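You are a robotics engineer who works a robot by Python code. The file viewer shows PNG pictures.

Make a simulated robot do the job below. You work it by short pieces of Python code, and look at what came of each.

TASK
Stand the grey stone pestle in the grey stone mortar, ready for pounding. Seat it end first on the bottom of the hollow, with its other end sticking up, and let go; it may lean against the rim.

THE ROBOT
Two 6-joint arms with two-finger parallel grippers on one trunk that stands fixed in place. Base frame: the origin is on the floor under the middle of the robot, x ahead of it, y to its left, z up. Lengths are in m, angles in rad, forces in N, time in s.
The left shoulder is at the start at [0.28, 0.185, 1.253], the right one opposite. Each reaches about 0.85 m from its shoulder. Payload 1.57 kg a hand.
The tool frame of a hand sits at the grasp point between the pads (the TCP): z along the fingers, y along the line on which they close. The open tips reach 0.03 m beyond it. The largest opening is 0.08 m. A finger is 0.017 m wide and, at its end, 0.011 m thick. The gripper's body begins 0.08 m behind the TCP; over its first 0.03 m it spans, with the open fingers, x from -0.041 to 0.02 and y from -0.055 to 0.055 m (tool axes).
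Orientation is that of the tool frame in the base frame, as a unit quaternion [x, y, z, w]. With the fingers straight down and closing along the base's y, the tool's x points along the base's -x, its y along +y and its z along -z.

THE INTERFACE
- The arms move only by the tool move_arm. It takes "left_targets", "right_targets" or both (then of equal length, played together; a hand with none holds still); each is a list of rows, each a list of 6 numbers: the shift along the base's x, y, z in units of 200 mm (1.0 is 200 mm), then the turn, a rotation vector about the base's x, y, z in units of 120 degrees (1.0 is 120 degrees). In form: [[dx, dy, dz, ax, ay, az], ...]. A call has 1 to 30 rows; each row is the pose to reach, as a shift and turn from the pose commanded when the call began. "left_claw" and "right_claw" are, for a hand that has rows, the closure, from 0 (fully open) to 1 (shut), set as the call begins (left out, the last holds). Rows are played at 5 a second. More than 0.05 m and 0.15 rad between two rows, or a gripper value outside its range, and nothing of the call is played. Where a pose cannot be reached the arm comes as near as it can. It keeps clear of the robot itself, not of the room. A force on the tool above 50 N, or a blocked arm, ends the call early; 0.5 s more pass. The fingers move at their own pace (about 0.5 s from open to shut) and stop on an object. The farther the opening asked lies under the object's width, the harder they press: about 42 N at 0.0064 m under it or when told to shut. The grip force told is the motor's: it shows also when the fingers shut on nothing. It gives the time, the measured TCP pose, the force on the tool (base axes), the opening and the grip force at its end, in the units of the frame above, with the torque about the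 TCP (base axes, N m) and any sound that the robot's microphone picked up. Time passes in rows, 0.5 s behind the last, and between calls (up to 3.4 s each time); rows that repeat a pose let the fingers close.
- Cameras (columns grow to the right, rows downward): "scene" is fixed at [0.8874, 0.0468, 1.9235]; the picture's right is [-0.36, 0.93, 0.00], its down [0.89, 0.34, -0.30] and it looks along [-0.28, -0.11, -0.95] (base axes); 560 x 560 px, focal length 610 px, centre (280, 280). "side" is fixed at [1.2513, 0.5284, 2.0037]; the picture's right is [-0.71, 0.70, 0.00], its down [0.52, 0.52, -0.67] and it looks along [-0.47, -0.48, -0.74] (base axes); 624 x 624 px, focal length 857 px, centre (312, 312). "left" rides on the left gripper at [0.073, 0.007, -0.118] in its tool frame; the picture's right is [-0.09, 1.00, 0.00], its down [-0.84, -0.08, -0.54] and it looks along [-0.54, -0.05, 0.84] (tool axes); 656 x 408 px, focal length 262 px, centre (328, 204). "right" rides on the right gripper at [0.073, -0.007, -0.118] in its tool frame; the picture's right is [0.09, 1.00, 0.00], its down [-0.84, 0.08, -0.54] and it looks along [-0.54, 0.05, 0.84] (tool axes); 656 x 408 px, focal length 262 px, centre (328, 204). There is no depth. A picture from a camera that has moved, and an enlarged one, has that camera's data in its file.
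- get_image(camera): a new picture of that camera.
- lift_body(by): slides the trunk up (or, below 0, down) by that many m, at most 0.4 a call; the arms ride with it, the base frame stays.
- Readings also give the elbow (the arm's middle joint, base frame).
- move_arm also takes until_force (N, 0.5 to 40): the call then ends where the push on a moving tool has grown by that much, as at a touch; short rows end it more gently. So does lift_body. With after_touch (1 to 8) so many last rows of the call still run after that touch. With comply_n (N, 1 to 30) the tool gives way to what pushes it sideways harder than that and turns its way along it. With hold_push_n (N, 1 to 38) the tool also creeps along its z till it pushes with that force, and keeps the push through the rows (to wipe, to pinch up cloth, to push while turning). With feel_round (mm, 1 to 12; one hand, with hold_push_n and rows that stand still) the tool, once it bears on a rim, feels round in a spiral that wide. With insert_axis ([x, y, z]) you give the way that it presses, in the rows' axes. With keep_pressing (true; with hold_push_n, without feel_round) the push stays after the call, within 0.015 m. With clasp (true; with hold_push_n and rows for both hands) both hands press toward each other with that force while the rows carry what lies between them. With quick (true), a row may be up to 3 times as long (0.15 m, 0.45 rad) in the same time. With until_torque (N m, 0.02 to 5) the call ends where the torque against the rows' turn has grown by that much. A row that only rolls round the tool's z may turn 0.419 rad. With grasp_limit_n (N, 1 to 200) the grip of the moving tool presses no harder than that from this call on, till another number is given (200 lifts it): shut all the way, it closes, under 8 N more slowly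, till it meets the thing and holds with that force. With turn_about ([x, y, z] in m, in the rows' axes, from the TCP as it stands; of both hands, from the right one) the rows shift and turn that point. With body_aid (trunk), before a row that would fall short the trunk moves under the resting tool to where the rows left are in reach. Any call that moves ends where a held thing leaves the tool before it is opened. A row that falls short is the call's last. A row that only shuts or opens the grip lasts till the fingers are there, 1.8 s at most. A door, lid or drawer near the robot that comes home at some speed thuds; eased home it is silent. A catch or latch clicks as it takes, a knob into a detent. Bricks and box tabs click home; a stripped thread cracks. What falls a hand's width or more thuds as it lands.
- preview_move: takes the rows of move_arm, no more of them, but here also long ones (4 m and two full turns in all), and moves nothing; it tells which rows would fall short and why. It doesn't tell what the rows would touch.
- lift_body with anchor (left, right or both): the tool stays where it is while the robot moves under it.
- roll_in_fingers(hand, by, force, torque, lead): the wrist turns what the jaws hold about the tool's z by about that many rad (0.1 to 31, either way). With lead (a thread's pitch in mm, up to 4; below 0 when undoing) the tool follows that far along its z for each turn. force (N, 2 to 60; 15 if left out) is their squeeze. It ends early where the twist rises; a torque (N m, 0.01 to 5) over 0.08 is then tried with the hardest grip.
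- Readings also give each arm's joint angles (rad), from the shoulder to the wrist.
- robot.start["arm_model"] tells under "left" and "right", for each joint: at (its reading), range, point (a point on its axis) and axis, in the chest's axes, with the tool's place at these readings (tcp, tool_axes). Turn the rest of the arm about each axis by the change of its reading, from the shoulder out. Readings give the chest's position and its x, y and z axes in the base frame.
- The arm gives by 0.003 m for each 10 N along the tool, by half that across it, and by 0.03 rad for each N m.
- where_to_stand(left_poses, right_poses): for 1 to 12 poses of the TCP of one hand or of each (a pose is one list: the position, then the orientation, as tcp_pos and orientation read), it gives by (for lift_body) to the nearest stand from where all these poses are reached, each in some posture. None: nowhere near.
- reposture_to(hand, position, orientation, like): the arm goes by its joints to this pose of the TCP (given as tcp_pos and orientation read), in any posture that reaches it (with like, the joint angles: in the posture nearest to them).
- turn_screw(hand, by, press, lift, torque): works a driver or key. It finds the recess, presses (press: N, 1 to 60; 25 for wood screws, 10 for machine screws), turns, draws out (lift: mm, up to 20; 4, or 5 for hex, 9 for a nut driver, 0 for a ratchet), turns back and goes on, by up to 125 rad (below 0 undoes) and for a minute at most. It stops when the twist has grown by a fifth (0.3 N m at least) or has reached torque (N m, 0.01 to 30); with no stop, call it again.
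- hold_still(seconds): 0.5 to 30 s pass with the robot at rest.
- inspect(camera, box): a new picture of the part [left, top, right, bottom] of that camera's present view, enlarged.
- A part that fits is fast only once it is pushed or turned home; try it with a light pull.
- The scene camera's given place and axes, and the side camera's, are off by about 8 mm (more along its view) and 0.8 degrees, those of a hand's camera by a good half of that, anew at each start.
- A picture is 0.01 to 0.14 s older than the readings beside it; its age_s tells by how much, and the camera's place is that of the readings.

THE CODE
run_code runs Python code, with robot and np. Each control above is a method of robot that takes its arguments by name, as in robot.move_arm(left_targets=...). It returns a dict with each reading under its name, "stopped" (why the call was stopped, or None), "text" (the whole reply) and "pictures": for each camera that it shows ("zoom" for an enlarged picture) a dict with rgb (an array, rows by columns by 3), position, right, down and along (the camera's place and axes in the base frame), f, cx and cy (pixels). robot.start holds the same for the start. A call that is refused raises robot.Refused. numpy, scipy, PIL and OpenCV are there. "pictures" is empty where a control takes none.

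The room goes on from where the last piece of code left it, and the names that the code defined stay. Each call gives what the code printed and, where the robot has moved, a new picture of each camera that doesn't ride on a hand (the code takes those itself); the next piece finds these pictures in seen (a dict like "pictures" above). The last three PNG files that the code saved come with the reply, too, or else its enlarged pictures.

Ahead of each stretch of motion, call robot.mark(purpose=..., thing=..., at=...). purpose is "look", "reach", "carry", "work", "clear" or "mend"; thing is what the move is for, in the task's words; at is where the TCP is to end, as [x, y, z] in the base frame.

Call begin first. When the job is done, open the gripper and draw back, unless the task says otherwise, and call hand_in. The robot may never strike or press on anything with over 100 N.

Request:
begin()

```text
The code runs in /workdir/runs/start0.
time: 0.0
left_tcp_pos: [0.5683, 0.2242, 1.2078]
left_orientation: [0.0, 1.0, 0.0, 0.0]
left_wrist_force: [-0.1, 1.3, -0.8]
left_ft_torque: [0.0, 0.0, -0.03]
left_grip_width: 0.0801
left_finger_force: 0.0
left_joint angles: [0.134, 0.002, 0.0, 2.222, 0.0, 0.92, -0.136]
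left_elbow: [0.3173, 0.1909, 1.58]
right_tcp_pos: [0.4793, -0.3329, 1.2449]
right_orientation: [-0.001, 1.0, 0.0, 0.0]
right_wrist_force: [0.0, 0.5, 0.5]
right_ft_torque: [0.03, -0.02, 0.01]
right_grip_width: 0.0801
right_finger_force: 0.1
right_joint angles: [0.635, -0.18, 0.0, 2.262, 0.0, 1.058, -0.635]
right_elbow: [0.2608, -0.1704, 1.583]
trunk travel left (down, up): [-0.848, 0.142]
chest position: [0.2809, -0.0002, 1.252]
chest axes: [[1.0, -0.0004, -0.0001], [0.0004, 1.0, 0.0], [0.0001, 0.0, 1.0]]
at 0 s; pictures: scene, side
```

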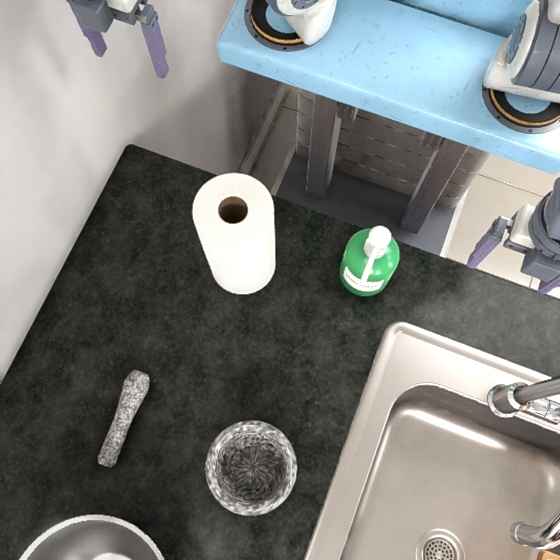

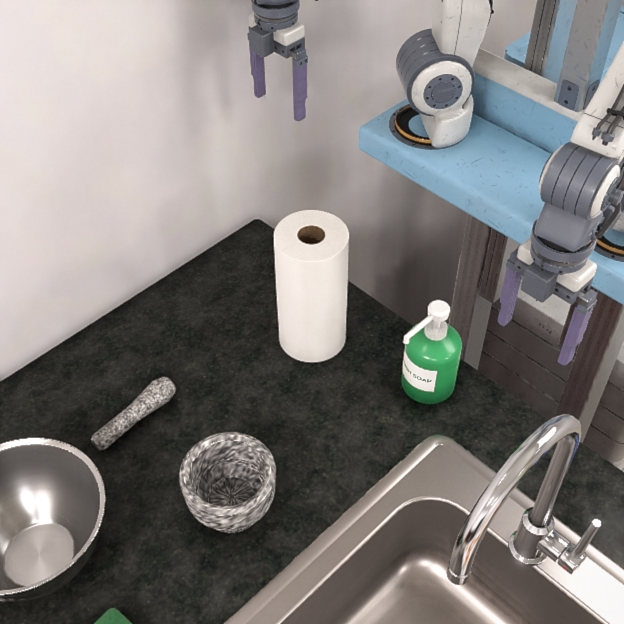

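```python
from PIL import Image
print(robot.start.keys())
for k,v in robot.start['pictures'].items():
    print(k,{a:b for a,b in v.items() if a!='rgb'})
print(robot.start['arm_model'])
Z={}
Z['sc_p']=robot.inspect(camera='scene',box=[65,360,185,480])['pictures']['zoom']
Z['sd_p']=robot.inspect(camera='side',box=[75,355,195,475])['pictures']['zoom']
for k in Z:
    print(k,{a:b for a,b in Z[k].items() if a!='rgb'},Z[k]['rgb'].shape)
    Image.fromarray(Z[k]['rgb']).save(k+'.png')
r=robot.get_image(camera='right')['pictures']['right']; Z['r0']=r
Image.fromarray(r['rgb']).save('r0.png')
```

```text
dict_keys(['stopped', 'text', 'time', 'left_tcp_pos', 'left_orientation', 'left_wrist_force', 'left_ft_torque', 'left_grip_width', 'left_finger_force', 'left_joint angles', 'left_elbow', 'right_tcp_pos', 'right_orientation', 'right_wrist_force', 'right_ft_torque', 'right_grip_width', 'right_finger_force', 'right_joint angles', 'right_elbow', 'trunk travel left (down, up)', 'chest position', 'chest axes', 'pictures', 'arm_model'])
scene {'position': array([0.8874, 0.0468, 1.9235]), 'right': array([-0.3603,  0.9328,  0.    ]), 'down': array([ 0.89  ,  0.3438, -0.2995]), 'along': array([-0.2794, -0.1079, -0.9541]), 'f': 609.8, 'cx': 280.0, 'cy': 280.0, 'age_s': 0.07}
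right {'position': array([ 0.406 , -0.3393,  1.3648]), 'right': array([-9.140e-02,  9.958e-01, -2.000e-04]), 'down': array([0.8367, 0.0769, 0.5423]), 'along': array([ 0.54  ,  0.0495, -0.8402]), 'f': 261.9, 'cx': 328.0, 'cy': 204.0, 'age_s': 0.086}
left {'position': array([0.4933, 0.2302, 1.3238]), 'right': array([ 9.230e-02,  9.958e-01, -6.000e-04]), 'down': array([ 0.8375, -0.0774,  0.541 ]), 'along': array([ 0.5386, -0.0504, -0.841 ]), 'f': 261.9, 'cx': 328.0, 'cy': 204.0, 'age_s': 0.07}
side {'position': array([1.2513, 0.5284, 2.0037]), 'right': array([-0.7098,  0.7044,  0.    ]), 'down': array([ 0.5202,  0.5241, -0.6743]), 'along': array([-0.475 , -0.4786, -0.7384]), 'f': 857.2, 'cx': 312.0, 'cy': 312.0, 'age_s': 0.069}
{'left': {'at': [0.13491, 0.00122, 0.0, 2.22111, -0.00017, 0.91944, -0.13526], 'range': [[-1.95477, 1.95477], [-0.31416, 2.70526], [0.0, 0.0], [0.03491, 2.56563], [-2.86234, 2.86234], [-2.00713, 2.00713], [-3.00197, 3.00197]], 'point': [[-0.0001, 0.185, -0.0999], [-0.0001, 0.185, 0.0001], [0.0, 0.185, 0.0987], [0.0354, 0.1898, 0.3287], [0.1302, 0.2027, 0.3004], [0.2864, 0.2239, 0.1802], [0.2864, 0.2239, 0.1102]], 'axis': [[-0.0001, 0.0, 1.0], [-0.1346, 0.9909, 0.0], [0.0, 0.0, 0.0], [-0.1346, 0.9909, 0.0], [-0.788, -0.107, 0.6063], [-0.1345, 0.9909, 0.0001], [0.0001, -0.0001, 1.0]], 'slides': [False, False, False, False, False, False, False], 'tcp': [0.2864, 0.2239, -0.0448], 'tool_axes': [[-1.0, 0.0004, 0.0001], [0.0004, 1.0, 0.0], [-0.0001, 0.0001, -1.0]]}, 'right': {'at': [0.63565, -0.17907, 0.0, 2.26212, -0.00017, 1.05837, -0.6353], 'range': [[-1.95477, 1.95477], [-0.31416, 2.70526], [0.0, 0.0], [0.03491, 2.56563], [-2.86234, 2.86234], [-2.00713, 2.00713], [-3.00197, 3.00197]], 'point': [[-0.0001, -0.185, -0.0999], [-0.0001, -0.185, 0.0001], [-0.0142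, -0.1746, 0.0971], [-0.0191, -0.171, 0.3298], [0.0603, -0.2295, 0.315], [0.1993, -0.3321, 0.2179], [0.1993, -0.3321, 0.1479]], 'axis': [[0.0001, 0.0, -1.0], [0.5937, 0.8047, 0.0], [0.0, 0.0, 0.0], [0.5937, 0.8047, 0.0], [0.7014, -0.5175, -0.4901], [0.5937, 0.8047, 0.0], [0.0001, -0.0002, -1.0]], 'slides': [False, False, False, False, False, False, False], 'tcp': [0.1993, -0.3321, -0.0071], 'tool_axes': [[-1.0, 0.0004, -0.0001], [0.0004, 1.0, -0.0002], [0.0001, -0.0002, -1.0]]}}
sc_p {'position': array([0.8874, 0.0468, 1.9235]), 'right': array([-0.3603,  0.9328,  0.    ]), 'down': array([ 0.89  ,  0.3438, -0.2995]), 'along': array([-0.2794, -0.1079, -0.9541]), 'f': 2845.8, 'cx': 1003.3, 'cy': -373.3, 'age_s': 0.07} (560, 560, 3)
sd_p {'position': array([1.2513, 0.5284, 2.0037]), 'right': array([-0.7098,  0.7044,  0.    ]), 'down': array([ 0.5202,  0.5241, -0.6743]), 'along': array([-0.475 , -0.4786, -0.7384]), 'f': 4457.5, 'cx': 1232.4, 'cy': -223.6, 'age_s': 0.069} (624, 624, 3)
at 0 s; pictures: sc_p.png, sd_p.png, r0.png
```

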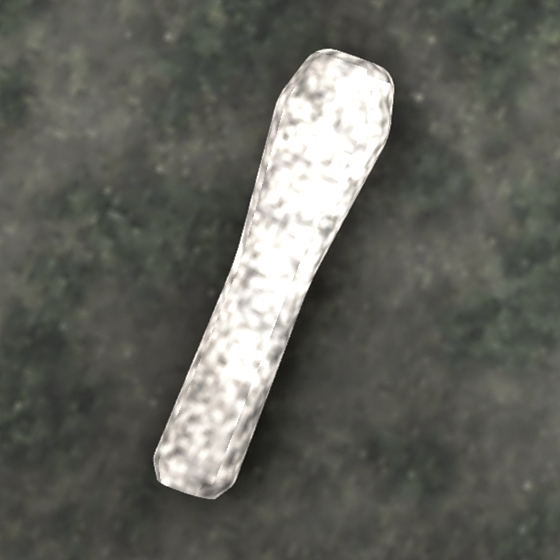

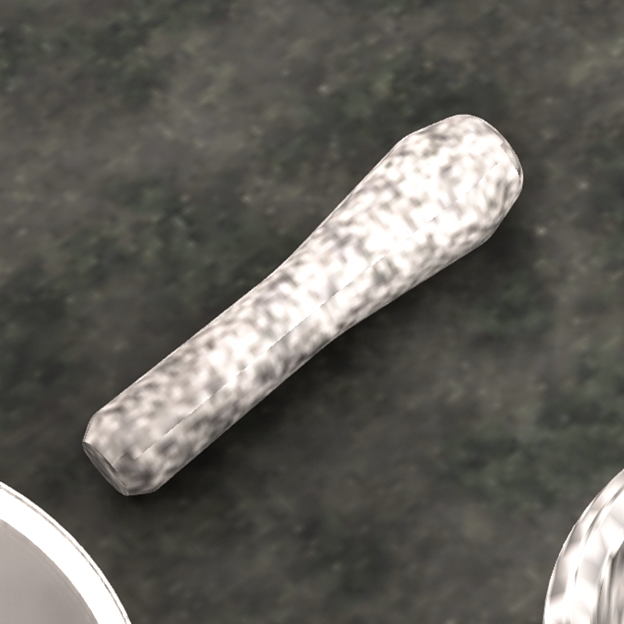

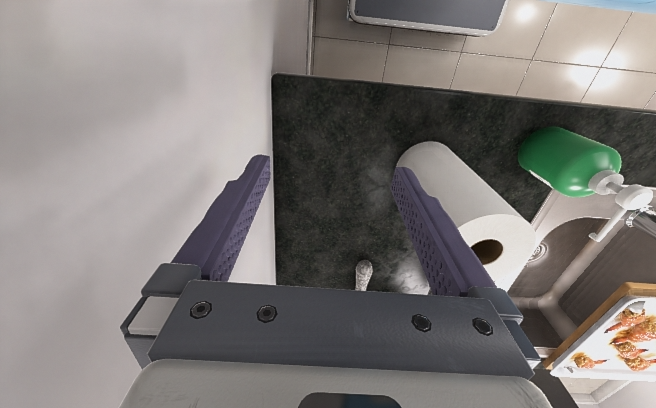

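```python
Z['sc_m']=robot.inspect(camera='scene',box=[190,408,310,528])['pictures']['zoom']
Z['sd_m']=robot.inspect(camera='side',box=[168,420,288,540])['pictures']['zoom']
for k in ['sc_m','sd_m']:
    Image.fromarray(Z[k]['rgb']).save(k+'.png')
r=robot.get_image(camera='left')['pictures']['left']; Z['l0']=r
Image.fromarray(r['rgb']).save('l0.png')
def ray(c,u,v):
    d=c['along']+c['right']*(u-c['cx'])/c['f']+c['down']*(v-c['cy'])/c['f']
    return np.array(c['position']),d/np.linalg.norm(d)
def tri(*obs):
    A=np.zeros((3,3));b=np.zeros(3);R=[]
    for c,u,v in obs:
        o,d=ray(c,u,v);M=np.eye(3)-np.outer(d,d);A+=M;b+=M@o;R.append((o,M))
    p=np.linalg.solve(A,b)
    return p.round(4),[round(float(np.linalg.norm(M@(p-o))),4) for o,M in R]
def onz(c,u,v,z):
    o,d=ray(c,u,v);return o+d*(z-o[2])/d[2]
def proj(c,p):
    q=np.array(p)-c['position'];w=q@c['along']
    return np.stack([c['cx']+c['f']*(q@c['right'])/w,c['cy']+c['f']*(q@c['down'])/w],-1)
S=robot.start['pictures']
print('thick end',tri((Z['sc_p'],352,58),(Z['sd_p'],497,145)))
print('thin end',tri((Z['sc_p'],187,489),(Z['sd_p'],103,466)))
print('counter corner',tri((S['scene'],129,144),(S['side'],257,218),(Z['r0'],272,73)))
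print('towel top',tri((S['scene'],233,209),(S['side'],311,234),(Z['r0'],486,252)))
```

```text
thick end (array([ 0.8245, -0.2214,  0.9251]), [0.0012, 0.0012])
thin end (array([ 0.9763, -0.2127,  0.9208]), [0.0012, 0.0012])
counter corner (array([ 0.4583, -0.4176,  0.9277]), [0.0065, 0.0047, 0.0033])
towel top (array([ 0.5906, -0.1407,  1.1466]), [0.0037, 0.0014, 0.0045])
at 0 s; pictures: sc_m.png, sd_m.png, l0.png
```

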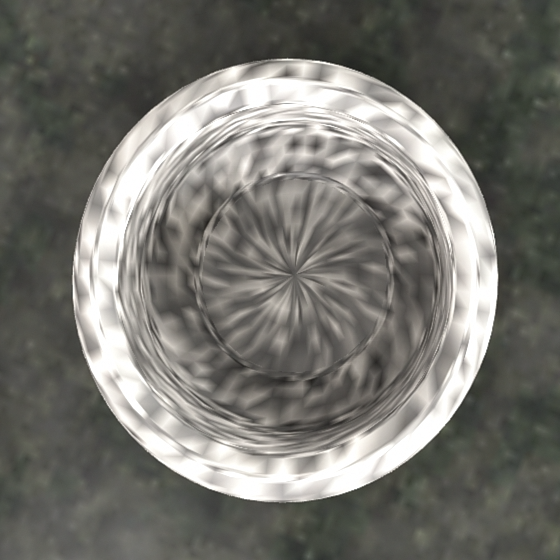

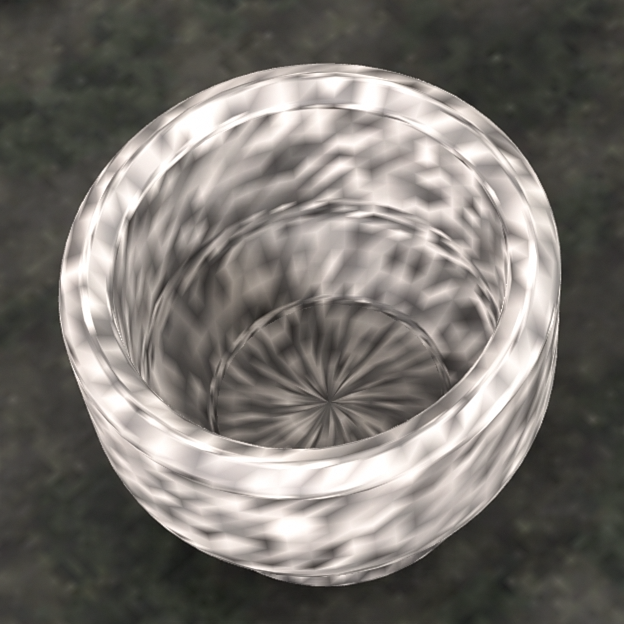

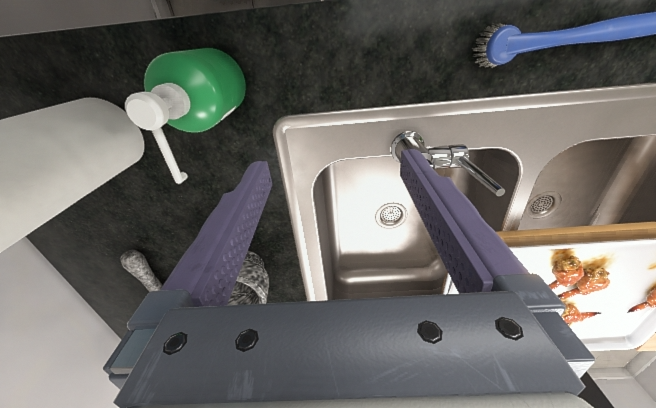

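```python
print('floor centre',tri((Z['sc_m'],295,274),(Z['sd_m'],330,402)))
print('rim centre',tri((Z['sc_m'],286,279),(Z['sd_m'],311,273)))
from scipy.optimize import least_squares
def circ(obs,x0):
    def f(x):
        return [np.linalg.norm(onz(c,u,v,x[2])[:2]-x[:2])-x[3] for c,u,v in obs]
    s=least_squares(f,x0);return s.x.round(4),np.abs(s.fun).max().round(4)
a=Z['sc_m'];b=Z['sd_m']
print('inner rim',circ([(a,286,104),(a,117,280),(a,456,280),(a,286,455),(b,330,106),(b,111,285),(b,511,268),(b,300,449)],[.9,0,1,.05]))
print('floor',circ([(a,295,173),(a,200,275),(a,391,275),(a,295,378),(b,335,297),(b,213,400),(b,448,380)],[.9,0,.93,.03]))
print('mid',circ([(a,295,126),(a,143,275),(a,440,275),(a,295,430),(b,335,205),(b,150,350),(b,497,305)],[.9,0,.93,.03]))
print('outer',circ([(a,286,58),(a,73,280),(a,498,280),(a,286,502),(b,330,64),(b,60,290),(b,562,270),(b,300,497)],[.9,0,1,.07]))
print('bowl',circ([(S['scene'],95,515),(S['scene'],22,556),(S['scene'],163,556),(S['scene'],55,526),(S['scene'],135,526),(S['side'],35,438),(S['side'],105,497),(S['side'],0,444),(S['side'],0,596),(S['side'],65,570),(S['side'],86,456)],[1.15,-.15,1.0,.12]))
print('sink corner',tri((S['scene'],392,324),(S['side'],437,435),(Z['l0'],276,119)))
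print('drain',tri((S['scene'],440,552),(Z['l0'],391,214)))
print('soap top',tri((S['scene'],380,236),(S['side'],439,307),(Z['l0'],144,110)))
for n,pts in dict(thick=[(277,104),(387,141)],neck=[(238,257),(309,287)],thin=[(154,456),(234,484)]).items():
    p=[onz(Z['sc_p'],*q,0.923) for q in pts];print(n,np.linalg.norm(p[0]-p[1]),(p[0]+p[1])/2)
Z['sc_f']=robot.inspect(camera='scene',box=[65,0,185,120])['pictures']['zoom']
Z['sd_f']=robot.inspect(camera='side',box=[220,10,340,130])['pictures']['zoom']
Z['sd_l']=robot.inspect(camera='side',box=[485,250,605,370])['pictures']['zoom']
Z['sc_l']=robot.inspect(camera='scene',box=[440,190,560,310])['pictures']['zoom']
Z['r0z']=robot.inspect(camera='right',box=[310,225,420,295])['pictures']['zoom']
Z['l0z']=robot.inspect(camera='left',box=[110,215,280,320])['pictures']['zoom']
def cat(keys,name):
    Image.fromarray(np.hstack([Z[k]['rgb'] for k in keys])).save(name)
cat(['sc_f','sc_l'],'a.png');cat(['sd_f','sd_l'],'b.png')
print(Z['r0z']['rgb'].shape,Z['l0z']['rgb'].shape)
Image.fromarray(np.vstack([Z[k]['rgb'] for k in ['r0z','l0z']])).save('c.png')
for h,ks in (('right',['sc_f','sd_f']),('left',['sc_l','sd_l'])):
    t=np.array(robot.start[h+'_tcp_pos'])
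    for k in ks:
        print(h,k,[proj(Z[k],t+[0,s*0.045,-0.03]).round(0) for s in(-1,1)])
```

```text
floor centre (array([0.8948, 0.0064, 0.9355]), [0.0012, 0.0012])
rim centre (array([0.8964, 0.0073, 1.0036]), [0.0015, 0.0015])
inner rim (array([0.8958, 0.0071, 1.0031, 0.0519]), np.float64(0.0017))
floor (array([0.8948, 0.0067, 0.9371, 0.0321]), np.float64(0.0016))
mid (array([0.895 , 0.0069, 0.9601, 0.0475]), np.float64(0.0022))
outer (array([0.8955, 0.0066, 1.0022, 0.0654]), np.float64(0.0017))
bowl (array([ 1.1348, -0.1267,  1.0282,  0.1121]), np.float64(0.0022))
sink corner (array([0.5946, 0.1381, 0.9134]), [0.0014, 0.0022, 0.0022])
drain (array([0.9124, 0.3617, 0.7437]), [0.0001, 0.0001])
soap top (array([0.5307, 0.0652, 1.0944]), [0.0013, 0.0035, 0.0042])
thick 0.04138259509808435 [ 0.84827711 -0.2197427   0.923     ]
neck 0.027146779138150404 [ 0.90189838 -0.21671162  0.923     ]
thin 0.02917967590449318 [ 0.97067465 -0.21349768  0.923     ]
(408, 656, 3) (408, 656, 3)
right sc_f [array([155., 296.]), array([434., 390.])]
right sd_f [array([187., 459.]), array([388., 581.])]
left sc_l [array([116., 365.]), array([435., 478.])]
left sd_l [array([ 67., 398.]), array([373., 599.])]
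at 0 s; pictures: a.png, b.png, c.png
```

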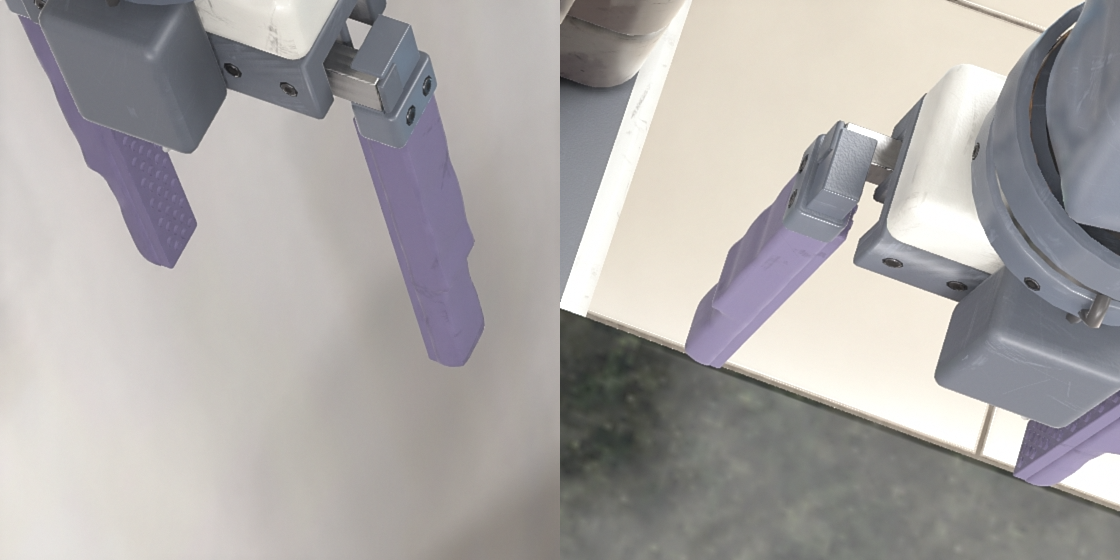

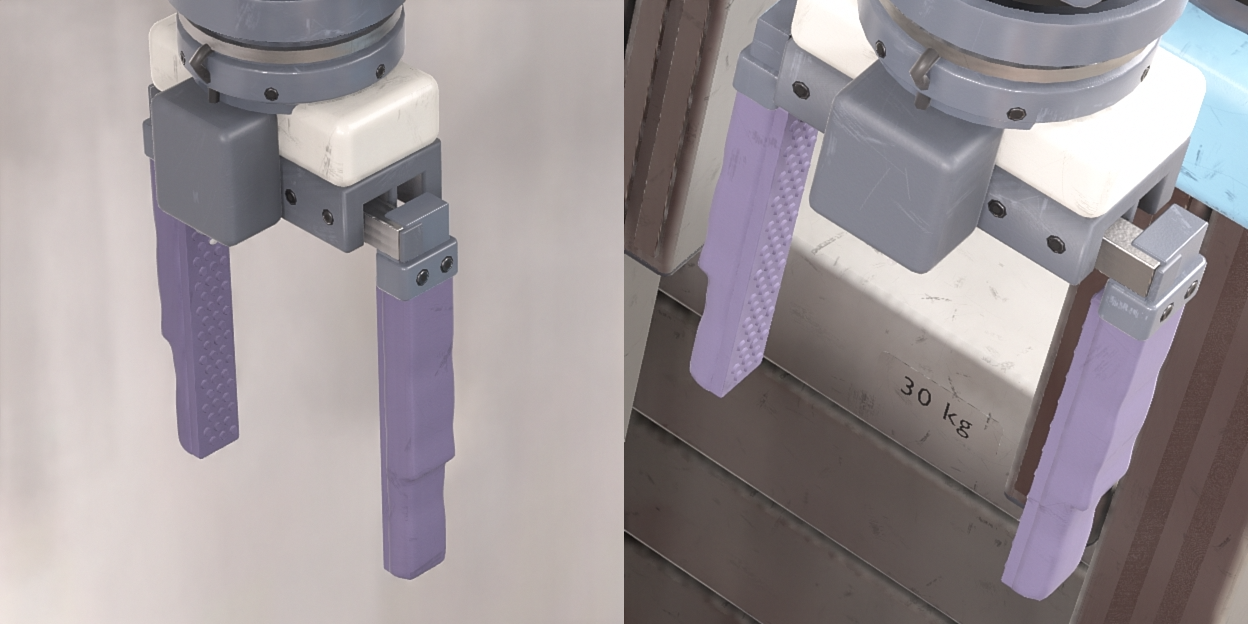

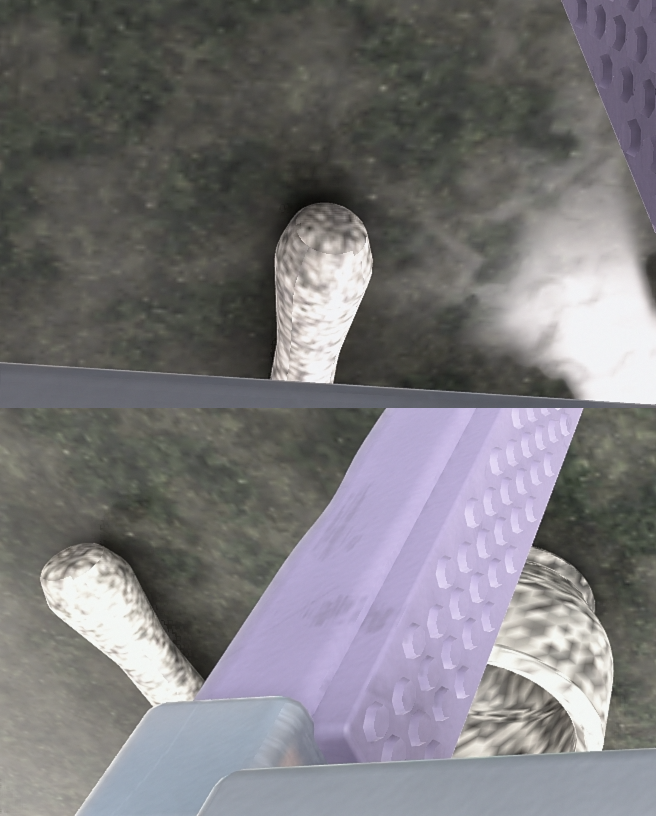

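```python
from scipy.spatial.transform import Rotation as Rot, Slerp
Z['scene']=S['scene'];Z['side']=S['side']
camof=lambda k:{'sc':0,'sd':1,'si':1}.get(k[:2], 2 if k[0]=='r' else 3)
def adj(c,x):
    B=np.stack([c['right'],c['down'],c['along']],1)
    B2=B@Rot.from_rotvec(x[3:]).as_matrix()
    d=dict(c);d['position']=c['position']+B@x[:3];d['right'],d['down'],d['along']=B2.T
    return d
tr=np.array(robot.start['right_tcp_pos']);tl=np.array(robot.start['left_tcp_pos'])
w=0.007
known=[(tr+[w,-.04,-.03],[('sc_f',172,268),('sd_f',201,458)]),
(tr+[-w,-.04,-.03],[('sc_f',197,224),('sd_f',238,440),('r0',269,156)]),
(tr+[w,.04,-.03],[('sc_f',430,358),('sd_f',384,568)]),
(tr+[-w,.04,-.03],[('r0',396,167)]),
(tl+[w,-.04,-.03],[('sc_l',162,366),('sd_l',98,398)]),
(tl+[-w,-.04,-.03],[('sd_l',138,363),('l0',267,162)]),
(tl+[-w,.04,-.03],[('l0',403,150)]),
(tl+[w,.04,-.03],[('sc_l',454,474),('sd_l',378,580)])]
free={'thick':[('sc_p',352,58),('sd_p',495,150),('r0z',332,229),('l0z',72,158)],
'thin':[('sc_p',187,490),('sd_p',103,466)],
'corner':[('scene',129,144),('side',257,218),('r0',272,73)],
'towel':[('scene',233,209),('side',311,234),('r0',486,252)],
'floor':[('sc_m',295,274),('sd_m',330,402)],
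'rim':[('sc_m',286,279),('sd_m',311,273)],
'drain':[('scene',440,552),('l0',391,214)],
'soap':[('scene',380,236),('side',439,307),('l0',143,110)]}
def bundle():
    names=list(free)
    x0=np.concatenate([np.zeros(24)]+[tri(*[(Z[k],u,v) for k,u,v in free[n]])[0] for n in names])
    def f(x):
        r=[]
        for i in range(4):
            s=1 if i<2 else .6
            r+=list(x[6*i:6*i+3]/(np.array([.004,.004,.007])*s))+list(x[6*i+3:6*i+6]/(.008*s))
        def e(p,obs,sm):
            for k,u,v in obs:
                c=adj(Z[k],x[6*camof(k):6*camof(k)+6])
                sg=np.hypot(1.0,sm*c['f']/np.linalg.norm(p-c['position']))
                r.extend((proj(c,p)-[u,v])/sg)
        for p,o in known:e(p,o,.0012)
        for j,n in enumerate(names):e(x[24+3*j:27+3*j],free[n],.0008)
        return np.array(r)
    s=least_squares(f,x0,loss='soft_l1')
    print('cost',s.cost,len(s.fun),np.abs(s.fun).max());print(s.x[:24].reshape(4,6).round(4))
    P={n:s.x[24+3*j:27+3*j] for j,n in enumerate(names)}
    for n in P:print(n,P[n].round(4))
    return s.x[:24].reshape(4,6),P
CX,P=bundle()
AM=robot.start['arm_model']['right']
def fk(q,chest=np.array([0.2809,-0.0002,1.252])):
    R=np.eye(3);t=np.zeros(3);pts=[]
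    for i in range(7):
        p=np.array(AM['point'][i]);a=np.array(AM['axis'][i]);pts.append(R@p+t+chest)
        if np.linalg.norm(a)>0:
            Ri=Rot.from_rotvec(a/np.linalg.norm(a)*(q[i]-AM['at'][i])).as_matrix()
            t=t+R@(p-Ri@p);R=R@Ri
    return R@np.array(AM['tcp'])+t+chest,R@np.array(AM['tool_axes']).T,np.array(pts)
idx=[0,1,3,4,5,6];rg=np.array(AM['range'])[idx]
def ik(p,R,q0,chest=np.array([0.2809,-0.0002,1.252])):
    def full(x):
        q=np.zeros(7);q[idx]=x;return q
    def f(x):
        a,b,_=fk(full(x),chest);return np.r_[a-p,.2*Rot.from_matrix(b@R.T).as_rotvec(),1e-4*(x-np.array(q0)[idx])]
    s=least_squares(f,np.array(q0)[idx],bounds=(rg[:,0],rg[:,1]));return full(s.x),np.linalg.norm(s.fun[:6])
q0=robot.start['right_joint angles'];print(fk(q0)[0])
def Rtool(yaw,b): # b: forward tilt from straight down
    return (Rot.from_euler('z',yaw,degrees=True)*Rot.from_euler('y',-b,degrees=True)*Rot.from_quat([0,1,0,0])).as_matrix()
ax=P['thin']-P['thick'];L=np.linalg.norm(ax);ax/=L;yaw=np.degrees(np.arctan2(ax[1],ax[0]));print(L,ax,yaw)
for b in (6,8,10,12,15):
    R=Rtool(yaw,b);g=P['thick']+ax*.10-R[:,2]*.018
    q,e=ik(g,R,q0);print(b,g.round(3),q.round(2),round(e,4),fk(q)[2][3].round(3))
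    print(robot.where_to_stand(right_poses=[list(g)+list(Rot.from_matrix(R).as_quat())])['text'])
```

```text
cost 14.016723802028606 96 2.8419519021636694
[[-0.0006  0.0004  0.0109 -0.0108 -0.0066 -0.0077]
 [-0.0015  0.0015  0.0023 -0.0026 -0.0057  0.0078]
 [-0.0021  0.001  -0.0004  0.0015 -0.0037 -0.0008]
 [-0.0024  0.0068  0.0015 -0.0022 -0.005   0.0004]]
thick [ 0.8385 -0.2173  0.9349]
thin [ 0.9871 -0.2088  0.9322]
corner [ 0.4642 -0.4258  0.9122]
towel [ 0.5988 -0.1421  1.1417]
floor [0.905  0.0047 0.9392]
rim [0.9057 0.0057 1.0063]
drain [0.9202 0.3564 0.7466]
soap [0.5394 0.0592 1.0896]
[ 0.4804202  -0.33222077  1.24516316]
0.1488610944838474 [ 0.9981989   0.05725738 -0.01790389] 3.282928134704491
6 [ 0.936 -0.212  0.951] [ 0.04  1.59  0.    0.23  0.01  1.19 -0.1 ] 0.0091 [ 0.608 -0.2    1.211]
by: None
8 [ 0.936 -0.212  0.951] [ 0.05  1.59  0.    0.23  0.02  1.17 -0.11] 0.0035 [ 0.608 -0.2    1.211]
by: None
10 [ 0.935 -0.212  0.951] [ 0.05  1.5   0.    0.42  0.02  1.05 -0.11] 0.0 [ 0.611 -0.201  1.239]
by: None
12 [ 0.935 -0.212  0.951] [ 0.05  1.42  0.    0.6   0.03  0.91 -0.12] 0.0 [ 0.611 -0.201  1.266]
by: None
15 [ 0.934 -0.212  0.95 ] [ 0.05  1.35  0.    0.77  0.04  0.76 -0.13] 0.0 [ 0.609 -0.202  1.29 ]
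by: None
at 0 s; pictures: scene, side
```

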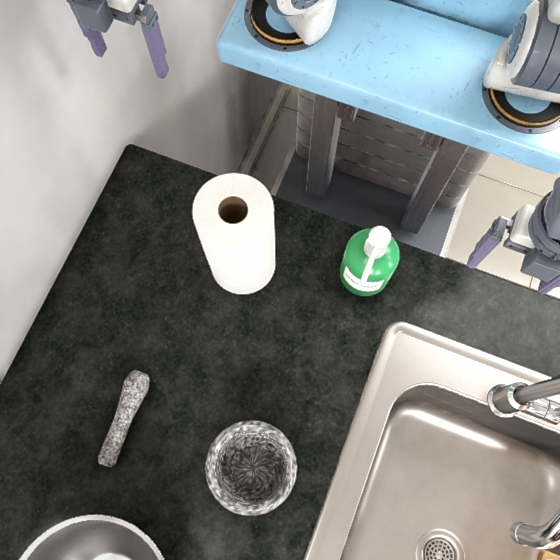

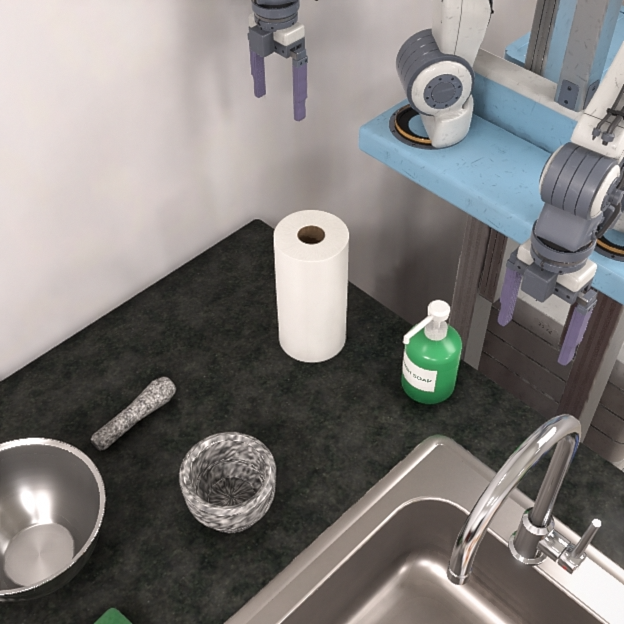

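```python
cmd_p=np.array(robot.start['right_tcp_pos']);cmd_R=Rot.from_quat(robot.start['right_orientation']).as_matrix()
def rows(poses,p0=None,R0=None):
    p0=cmd_p if p0 is None else p0;R0=cmd_R if R0 is None else R0
    return [[float(v) for v in np.r_[(p-p0)/.2,Rot.from_matrix(R@R0.T).as_rotvec()/np.radians(120)]] for p,R in poses]
for b in (10,12,15,18,22,26):
    R=Rtool(yaw,b);g=P['thick']+ax*.10-R[:,2]*.018
    print(b,robot.where_to_stand(right_poses=[list(g)+list(Rot.from_matrix(R).as_quat())])['text'])
    print(robot.preview_move(right_targets=rows([(np.array([.72,-.31,1.21]),Rtool(yaw/2,b/2)),(g-R[:,2]*.08,R),(g,R)]))['text'])
ZA={k:adj(Z[k],CX[camof(k)]) for k in Z}
a=ZA['sc_m'];b=ZA['sd_m']
print('inner rim',circ([(a,286,104),(a,117,280),(a,456,280),(a,286,455),(b,330,106),(b,111,285),(b,511,268),(b,300,449)],[.9,0,1,.05]))
print('floor',circ([(a,295,173),(a,200,275),(a,391,275),(a,295,378),(b,335,297),(b,213,400),(b,448,380)],[.9,0,.93,.03]))
print('mid',circ([(a,295,126),(a,143,275),(a,440,275),(a,295,430),(b,335,205),(b,150,350),(b,497,305)],[.9,0,.93,.03]))
print('outer',circ([(a,286,58),(a,73,280),(a,498,280),(a,286,502),(b,330,64),(b,60,290),(b,562,270),(b,300,497)],[.9,0,1,.07]))
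for n,pts in dict(end=[(326,49),(383,68)],e2=[(311,54),(393,82)],thick=[(277,104),(387,141)],neck=[(238,257),(309,287)],thin=[(154,456),(234,484)],e3=[(159,482),(215,499)]).items():
    p=[onz(ZA['sc_p'],*q,0.933) for q in pts];print(n,np.linalg.norm(p[0]-p[1]).round(4),(((p[0]+p[1])/2-P['thick'])@ax).round(4))
```

```text
10 by: None
every row is in reach
12 by: None
every row is in reach
15 by: None
every row is in reach
18 by: -0.1
every row is in reach
22 by: -0.1
every row is in reach
26 by: -0.1
every row is in reach
inner rim (array([0.9052, 0.0054, 1.0056, 0.0514]), np.float64(0.0003))
floor (array([0.9049, 0.0051, 0.9411, 0.0316]), np.float64(0.0005))
mid (array([0.9049, 0.0053, 0.9635, 0.0469]), np.float64(0.0008))
outer (array([0.9049, 0.005 , 1.0048, 0.0647]), np.float64(0.0002))
end 0.0211 -0.0008
e2 0.0304 0.0025
thick 0.0405 0.0219
neck 0.0266 0.0745
thin 0.0286 0.142
e3 0.0197 0.1487
at 0 s; pictures: scene, side
```

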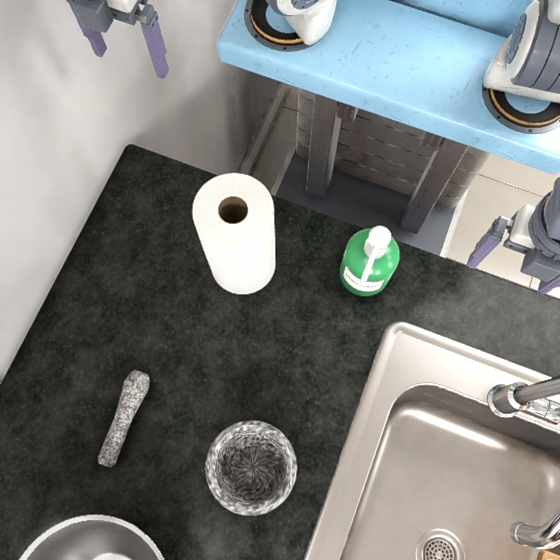

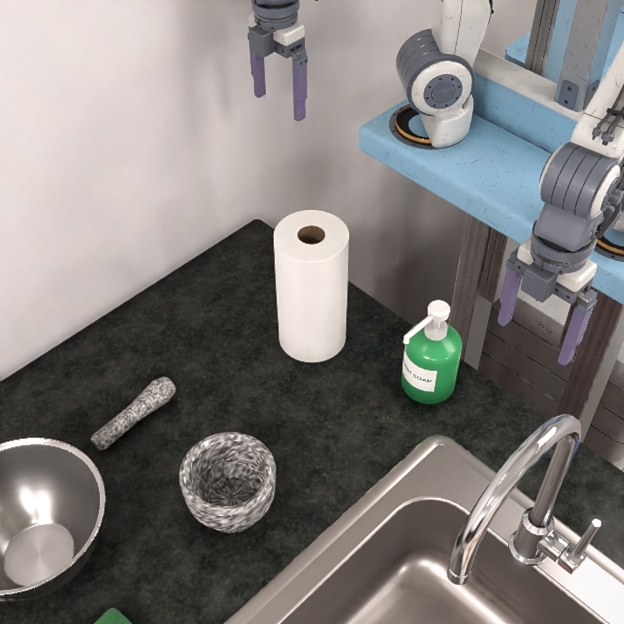

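```python
from scipy.interpolate import CubicSpline
def dcyl(p,c,r,top):
    return np.hypot(max(np.linalg.norm(p[:2]-c)-r,0),max(p[2]-top,0))
def clear(q,chest=np.array([0.2809,-0.0002,1.252])):
    t,R,pts=fk(q,chest)
    ch=[pts[1],pts[2],pts[3],pts[4],pts[5],pts[6],t+R[:,2]*.03]
    sm=[a+(b-a)*s for a,b in zip(ch,ch[1:]) for s in np.linspace(0,1,12)]+[t+R@[.085,0,-.118]]
    return round(min(dcyl(p,[.599,-.142],.053,1.142) for p in sm),3),round(min(dcyl(p,[.55,.059],.06,1.09) for p in sm),3)
def check(poses,q,chest=np.array([0.2809,-0.0002,1.252])):
    for p,R in poses:
        q,e=ik(p,R,q,chest);print(p.round(3),q.round(2),round(e,4),clear(q,chest))
    return q
def bez(pts,t):
    pts=[np.array(p,float) for p in pts]
    while len(pts)>1:pts=[a+(b-a)*t for a,b in zip(pts,pts[1:])]
    return pts[0]
ease=lambda t:.35*t+.65*(3*t*t-2*t**3)
def slerp(Ra,Rb,t):return (Rot.from_rotvec(Rot.from_matrix(Rb@Ra.T).as_rotvec()*t)).as_matrix()@Ra
B=13
Rg=Rtool(yaw,B);g=P['thick']+ax*.10-Rg[:,2]*.019
pre=g-Rg[:,2]*.065
N=20
path1=[(bez([cmd_p,[.66,-.33,1.25],pre-Rg[:,2]*.17,pre],ease(t)),slerp(cmd_R,Rg,min(1,ease(t)*1.25))) for t in np.arange(1,N+1)/N]
q=check(path1+[(g,Rg)],q0)
M=np.array([.905,.005,.940])
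for ps in (0,8,17,25):
  for lean in (27,):
    h=np.array([np.cos(np.radians(ps)),np.sin(np.radians(ps)),0]);l=np.radians(lean)
    u=h*np.sin(l)+[0,0,np.cos(l)]
    e=.0514-.0135/np.cos(l)-(.0655-.005)*np.tan(l)
    E=M+h*e+[0,0,.005];R=Rtool(ps,B+2.8+90-lean);t=E+u*.1-R[:,2]*.019
    print(ps,lean,e,'cam',t+R@[.073,0,-.118]-M)
    check([(t,R),(t-R[:,2]*.04,R)],[-.3,.9,0,1.5,0,-.6,0])
print(robot.preview_move(right_targets=rows(path1+[(g,Rg)]))['text'])
```

```text
[ 0.491 -0.333  1.245] [ 0.61 -0.15  0.    2.24  0.    1.05 -0.62] 0.0 (np.float64(0.181), np.float64(0.344))
[ 0.508 -0.332  1.245] [ 0.58 -0.12  0.    2.2   0.01  1.04 -0.59] 0.0 (np.float64(0.173), np.float64(0.344))
[ 0.53  -0.329  1.244] [ 0.54 -0.07  0.    2.16  0.02  1.03 -0.55] 0.0 (np.float64(0.163), np.float64(0.344))
[ 0.556 -0.326  1.243] [ 0.49 -0.02  0.    2.1   0.02  1.02 -0.51] 0.0 (np.float64(0.153), np.float64(0.344))
[ 0.585 -0.321  1.24 ] [ 0.44  0.05  0.    2.04  0.03  1.   -0.47] 0.0 (np.float64(0.143), np.float64(0.343))
[ 0.616 -0.314  1.235] [ 0.38  0.12  0.    1.97  0.03  0.98 -0.42] 0.0 (np.float64(0.135), np.float64(0.339))
[ 0.65  -0.305  1.228] [ 0.33  0.2   0.    1.89  0.04  0.97 -0.38] 0.0 (np.float64(0.131), np.float64(0.336))
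[ 0.685 -0.295  1.219] [ 0.28  0.28  0.    1.81  0.04  0.95 -0.33] 0.0 (np.float64(0.133), np.float64(0.335))
[ 0.719 -0.284  1.208] [ 0.24  0.37  0.    1.72  0.04  0.93 -0.29] 0.0 (np.float64(0.14), np.float64(0.336))
[ 0.753 -0.273  1.194] [ 0.2   0.46  0.    1.63  0.04  0.92 -0.26] 0.0 (np.float64(0.153), np.float64(0.339))
[ 0.785 -0.261  1.178] [ 0.16  0.55  0.    1.53  0.04  0.9  -0.23] 0.0 (np.float64(0.169), np.float64(0.344))
[ 0.814 -0.25   1.16 ] [ 0.13  0.65  0.    1.44  0.04  0.88 -0.2 ] 0.0 (np.float64(0.158), np.float64(0.338))
[ 0.84 -0.24  1.14] [ 0.11  0.73  0.    1.35  0.04  0.87 -0.18] 0.0 (np.float64(0.152), np.float64(0.331))
[ 0.862 -0.231  1.12 ] [ 0.09  0.82  0.    1.27  0.04  0.85 -0.17] 0.0 (np.float64(0.149), np.float64(0.325))
[ 0.88  -0.225  1.099] [ 0.08  0.9   0.    1.19  0.04  0.83 -0.16] 0.0 (np.float64(0.15), np.float64(0.322))
[ 0.894 -0.219  1.078] [ 0.07  0.97  0.    1.1   0.04  0.84 -0.15] 0.0 (np.float64(0.154), np.float64(0.32))
[ 0.904 -0.216  1.058] [ 0.06  1.04  0.    1.03  0.03  0.84 -0.14] 0.0 (np.float64(0.159), np.float64(0.32))
[ 0.912 -0.214  1.041] [ 0.05  1.1   0.    0.97  0.03  0.84 -0.13] 0.0 (np.float64(0.165), np.float64(0.316))
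[ 0.917 -0.213  1.026] [ 0.05  1.15  0.    0.93  0.03  0.84 -0.13] 0.0 (np.float64(0.169), np.float64(0.309))
[ 0.919 -0.213  1.015] [ 0.05  1.18  0.    0.9   0.03  0.84 -0.13] 0.0 (np.float64(0.172), np.float64(0.305))
[ 0.934 -0.212  0.952] [ 0.05  1.39  0.    0.67  0.03  0.86 -0.12] 0.0 (np.float64(0.132), np.float64(0.27))
0 27 0.005422306097523186 cam [-0.09774861  0.          0.04910103]
[0.937 0.005 1.038] [-0.41  1.22  0.    1.49  0.49 -0.98 -0.2 ] 0.0 (np.float64(0.104), np.float64(0.107))
[0.898 0.005 1.046] [-0.45  1.15  0.    1.67  0.5  -1.09 -0.15] 0.0 (np.float64(0.097), np.float64(0.076))
8 27 0.005422306097523186 cam [-0.09679733 -0.01360398  0.04910103]
[0.937 0.009 1.038] [-0.36  1.21  0.    1.53  0.26 -0.98 -0.1 ] 0.0 (np.float64(0.088), np.float64(0.119))
[0.898 0.004 1.046] [-0.38  1.13  0.    1.72  0.26 -1.1  -0.07] 0.0 (np.float64(0.073), np.float64(0.094))
17 27 0.005422306097523186 cam [-0.09347746 -0.02857893  0.04910103]
[0.936 0.014 1.038] [-0.3   1.2   0.    1.54 -0.   -0.98  0.  ] 0.0 (np.float64(0.074), np.float64(0.139))
[0.898 0.003 1.046] [-0.3   1.13  0.    1.74 -0.   -1.1   0.  ] 0.0 (np.float64(0.052), np.float64(0.121))
25 27 0.005422306097523186 cam [-0.08859032 -0.04131035  0.04910103]
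[0.934 0.019 1.038] [-0.24  1.21  0.    1.53 -0.23 -0.98  0.09] 0.0 (np.float64(0.068), np.float64(0.16))
[0.899 0.002 1.046] [-0.22  1.13  0.    1.73 -0.24 -1.1   0.07] 0.0 (np.float64(0.043), np.float64(0.15))
every row is in reach
at 0 s; pictures: scene, side
```

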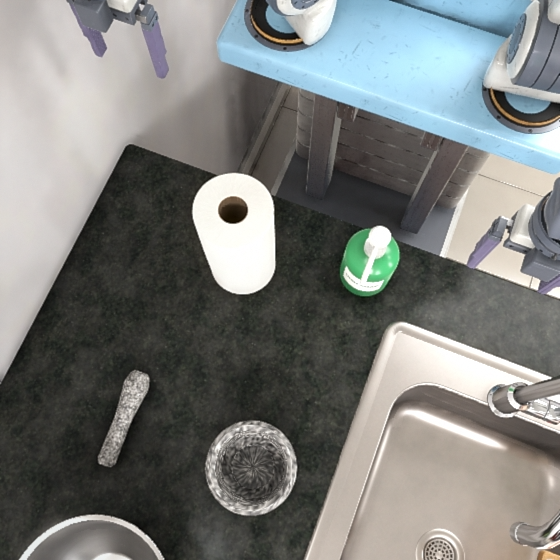

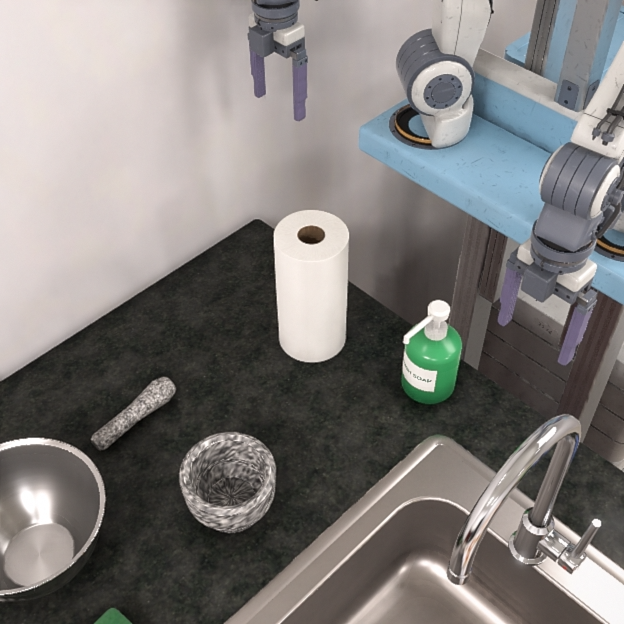

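```python
def go(poses,**kw):
    global cmd_p,cmd_R,last
    last=robot.move_arm(right_targets=rows(poses),**kw)
    cmd_p,cmd_R=poses[-1][0].copy(),poses[-1][1].copy()
    print('\n'.join(l for l in last['text'].split('\n') if not l.startswith('left')),last['stopped'])
    return last
robot.mark(purpose='reach',thing='grey stone pestle',at=[float(v) for v in g])
go(path1,right_claw=0.25)
print(cmd_p,Rot.from_matrix(cmd_R).as_quat())
Z['r1']=robot.get_image(camera='right')['pictures']['right']
Image.fromarray(Z['r1']['rgb']).save('r1.png')
print(proj(adj(Z['r1'],CX[2]),[P['thick'],P['thick']+ax*.1,P['thin'],P['rim']]))
```

```text
time: 4.5
right_tcp_pos: [0.9199, -0.2108, 1.0153]
right_orientation: [-0.026, 0.993, 0.003, 0.112]
right_wrist_force: [-0.1, -0.1, -0.9]
right_ft_torque: [-0.01, -0.01, -0.01]
right_grip_width: 0.0601
right_finger_force: 0.1
right_joint angles: [0.049, 1.185, 0.0, 0.888, 0.03, 0.843, -0.12]
right_elbow: [0.5949, -0.203, 1.3442]
right joints allow a turn about the tool's z of: [3.142, -2.793]
trunk travel left (down, up): [-0.848, 0.142]
chest position: [0.2809, -0.0001, 1.252]
chest axes: [[1.0, 0.0, -0.0001], [0.0, 1.0, 0.0], [0.0001, 0.0, 1.0]] None
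[ 0.91945577 -0.21266928  1.01495958] [-0.0284609   0.99316414  0.00324271  0.11315676]
[[348.65935961 -21.38843369]
 [330.95482713 142.27131384]
 [326.13045089 186.86758874]
 [704.65815555 214.27093056]]
at 4 s; pictures: scene, side, r1.png
```

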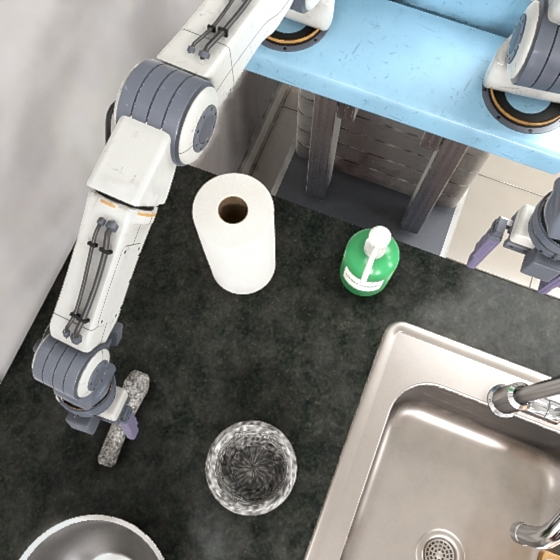

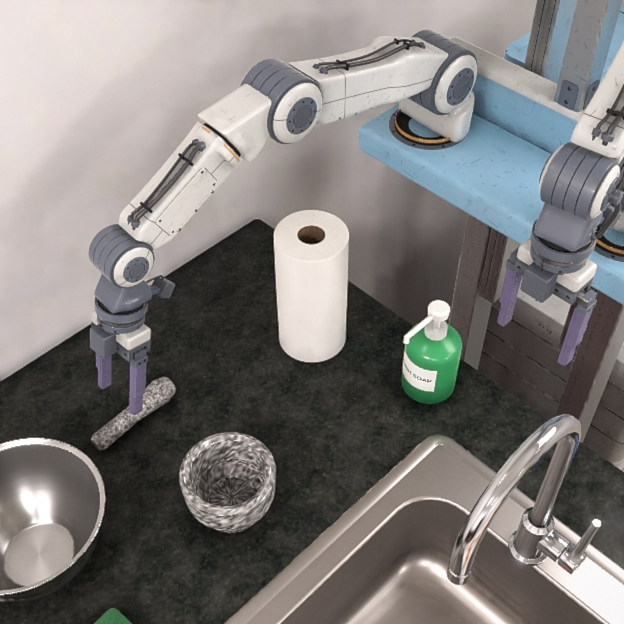

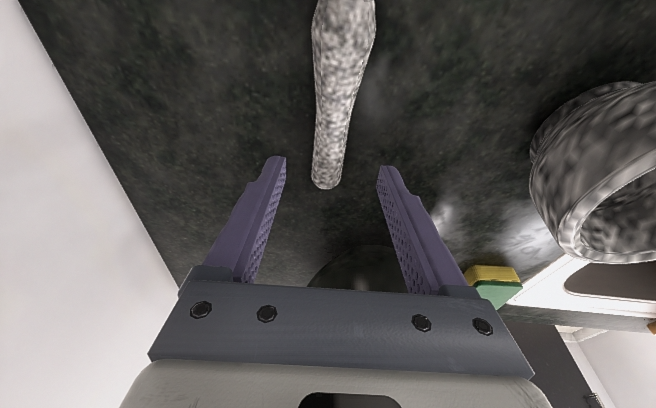

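```python
Z['sd_g']=robot.inspect(camera='side',box=[75,345,195,465])['pictures']['zoom']
Z['sc_g']=robot.inspect(camera='scene',box=[65,360,185,480])['pictures']['zoom']
rr=robot.inspect(camera='right',box=[250,110,414,212]);Z['r1z']=rr['pictures']['zoom'];print(rr['text'])
Z['r1']=robot.get_image(camera='right')['pictures']['right']
print(Z['r1']['position'],Z['r1z']['position'])
for k in ['sd_g','sc_g','r1z']:Image.fromarray(Z[k]['rgb']).save(k+'.png')
t1=np.array(last['right_tcp_pos']);R1=Rot.from_quat(last['right_orientation']).as_matrix()
for k in ['sd_g','sc_g','r1z']:
    c=adj(Z[k],CX[camof(k)])
    print(k,[(x,y,proj(c,t1+R1@[x,y,.03]).round(0)) for x in(-w,w) for y in(-.03,.03)])
```

```text
4.00 times; it has an f, cx and cy of its own
[ 0.8232 -0.2236  1.1134] [ 0.8232 -0.2236  1.1134]
sd_g [(-0.007, -0.03, array([153., 234.])), (-0.007, 0.03, array([289., 349.])), (0.007, -0.03, array([193., 212.])), (0.007, 0.03, array([329., 326.]))]
sc_g [(-0.007, -0.03, array([123., 293.])), (-0.007, 0.03, array([297., 355.])), (0.007, -0.03, array([143., 252.])), (0.007, 0.03, array([316., 314.]))]
r1z [(-0.007, -0.03, array([144., 276.])), (-0.007, 0.03, array([516., 307.])), (0.007, -0.03, array([144., 194.])), (0.007, 0.03, array([535., 228.]))]
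at 4 s; pictures: sd_g.png, sc_g.png, r1z.png
```

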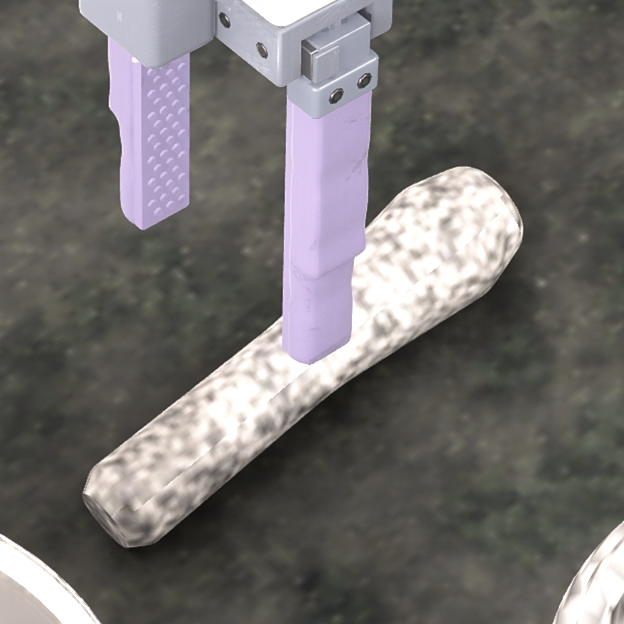

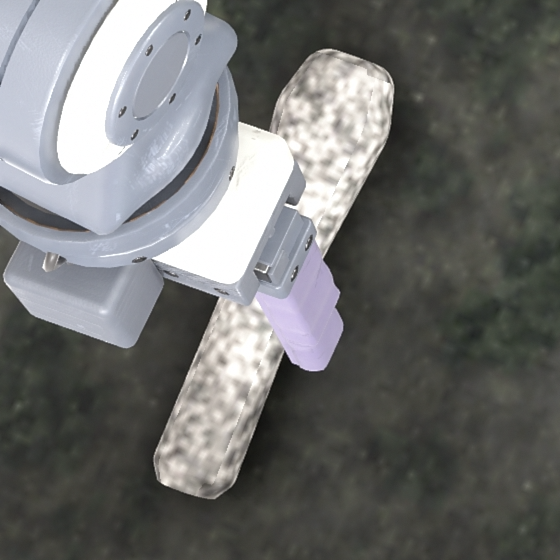

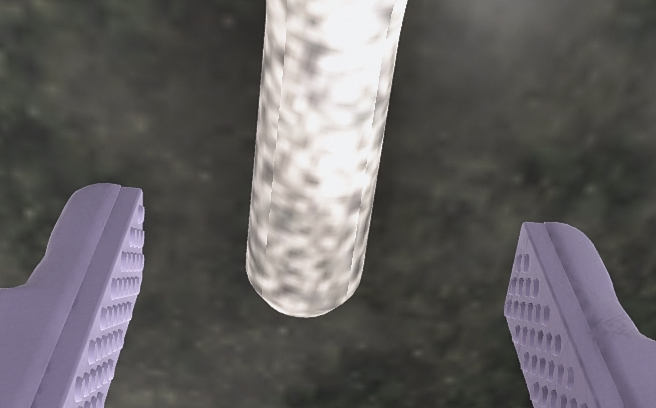

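```python
w=.008
known=[(tr+[w,-.04,-.03],[('sc_f',172,268),('sd_f',201,458)]),
(tr+[-w,-.04,-.03],[('sc_f',197,224),('sd_f',238,440),('r0',269,156)]),
(tr+[w,.04,-.03],[('sc_f',430,358),('sd_f',384,568)]),
(tr+[-w,.04,-.03],[('r0',396,167)]),
(tl+[w,-.04,-.03],[('sc_l',162,366),('sd_l',98,398)]),
(tl+[-w,-.04,-.03],[('sd_l',138,363),('l0',267,162)]),
(tl+[-w,.04,-.03],[('l0',403,150)]),
(tl+[w,.04,-.03],[('sc_l',454,474),('sd_l',378,580)]),
(t1+R1@[-w,-.03,.03],[('sd_g',142,230),('r1z',141,280)]),
(t1+R1@[w,-.03,.03],[('sd_g',189,205),('r1z',142,189)]),
(t1+R1@[-w,.03,.03],[('sd_g',283,349),('sc_g',292,362),('r1z',505,313)]),
(t1+R1@[w,.03,.03],[('r1z',524,222)])]
free['ring']=[('sc_p',194,470),('sd_p',126,453),('r1z',305,271)]
free['bulge']=[('sc_p',332,122.5),('sd_p',446,188),('r1',343,29),('r0z',324,262)]
CX,P=bundle()
print(tri(*[(adj(Z[k],CX[camof(k)]),u,v) for k,u,v in free['ring']]))
ax=P['thin']-P['thick'];L=np.linalg.norm(ax);ax/=L;print(L,ax)
import cv2
prof=[(0,.0105),(.004,.015),(.022,.0202),(.075,.0133),(.142,.0143),(.149,.010)]
def overlay(c,E,u,name=None):
    im=np.ascontiguousarray(c['rgb']).copy()
    a=np.cross(u,[0,1,0]);a/=np.linalg.norm(a);b=np.cross(u,a)
    for s,r in prof:
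        pts=proj(c,[E+u*s+r*(a*np.cos(t)+b*np.sin(t)) for t in np.linspace(0,2*np.pi,40)])
        cv2.polylines(im,[pts.round().astype(np.int32)],True,(255,0,0),1)
    if name:Image.fromarray(im).save(name)
    return im
for k in ['r1','r1z','sd_p']:overlay(adj(Z[k],CX[camof(k)]),P['thick'],ax,k+'o.png')
```

```text
cost 18.050325839041566 126 2.3960414759605193
[[-0.0017  0.0041  0.0122 -0.0065 -0.0051 -0.0077]
 [-0.0025  0.0041  0.0029 -0.0009 -0.0046  0.0057]
 [-0.0015  0.001  -0.0033  0.0017 -0.003  -0.0003]
 [-0.0025  0.0058  0.0018 -0.0034 -0.0045 -0.001 ]]
thick [ 0.8383 -0.216   0.9356]
thin [ 0.986  -0.2091  0.929 ]
corner [ 0.4629 -0.4257  0.9116]
towel [ 0.5991 -0.1406  1.1428]
floor [0.9038 0.0047 0.9367]
rim [0.9049 0.0057 1.004 ]
drain [0.9182 0.3554 0.7484]
soap [0.5391 0.0594 1.0892]
ring [ 0.979  -0.2093  0.9282]
bulge [ 0.8588 -0.2152  0.9344]
(array([ 0.979 , -0.2093,  0.9282]), [0.0004, 0.0003, 0.0002])
0.1480086371604415 [ 0.99791237  0.04682438 -0.04447895]
at 4 s; pictures: r1o.png, r1zo.png, sd_po.png
```

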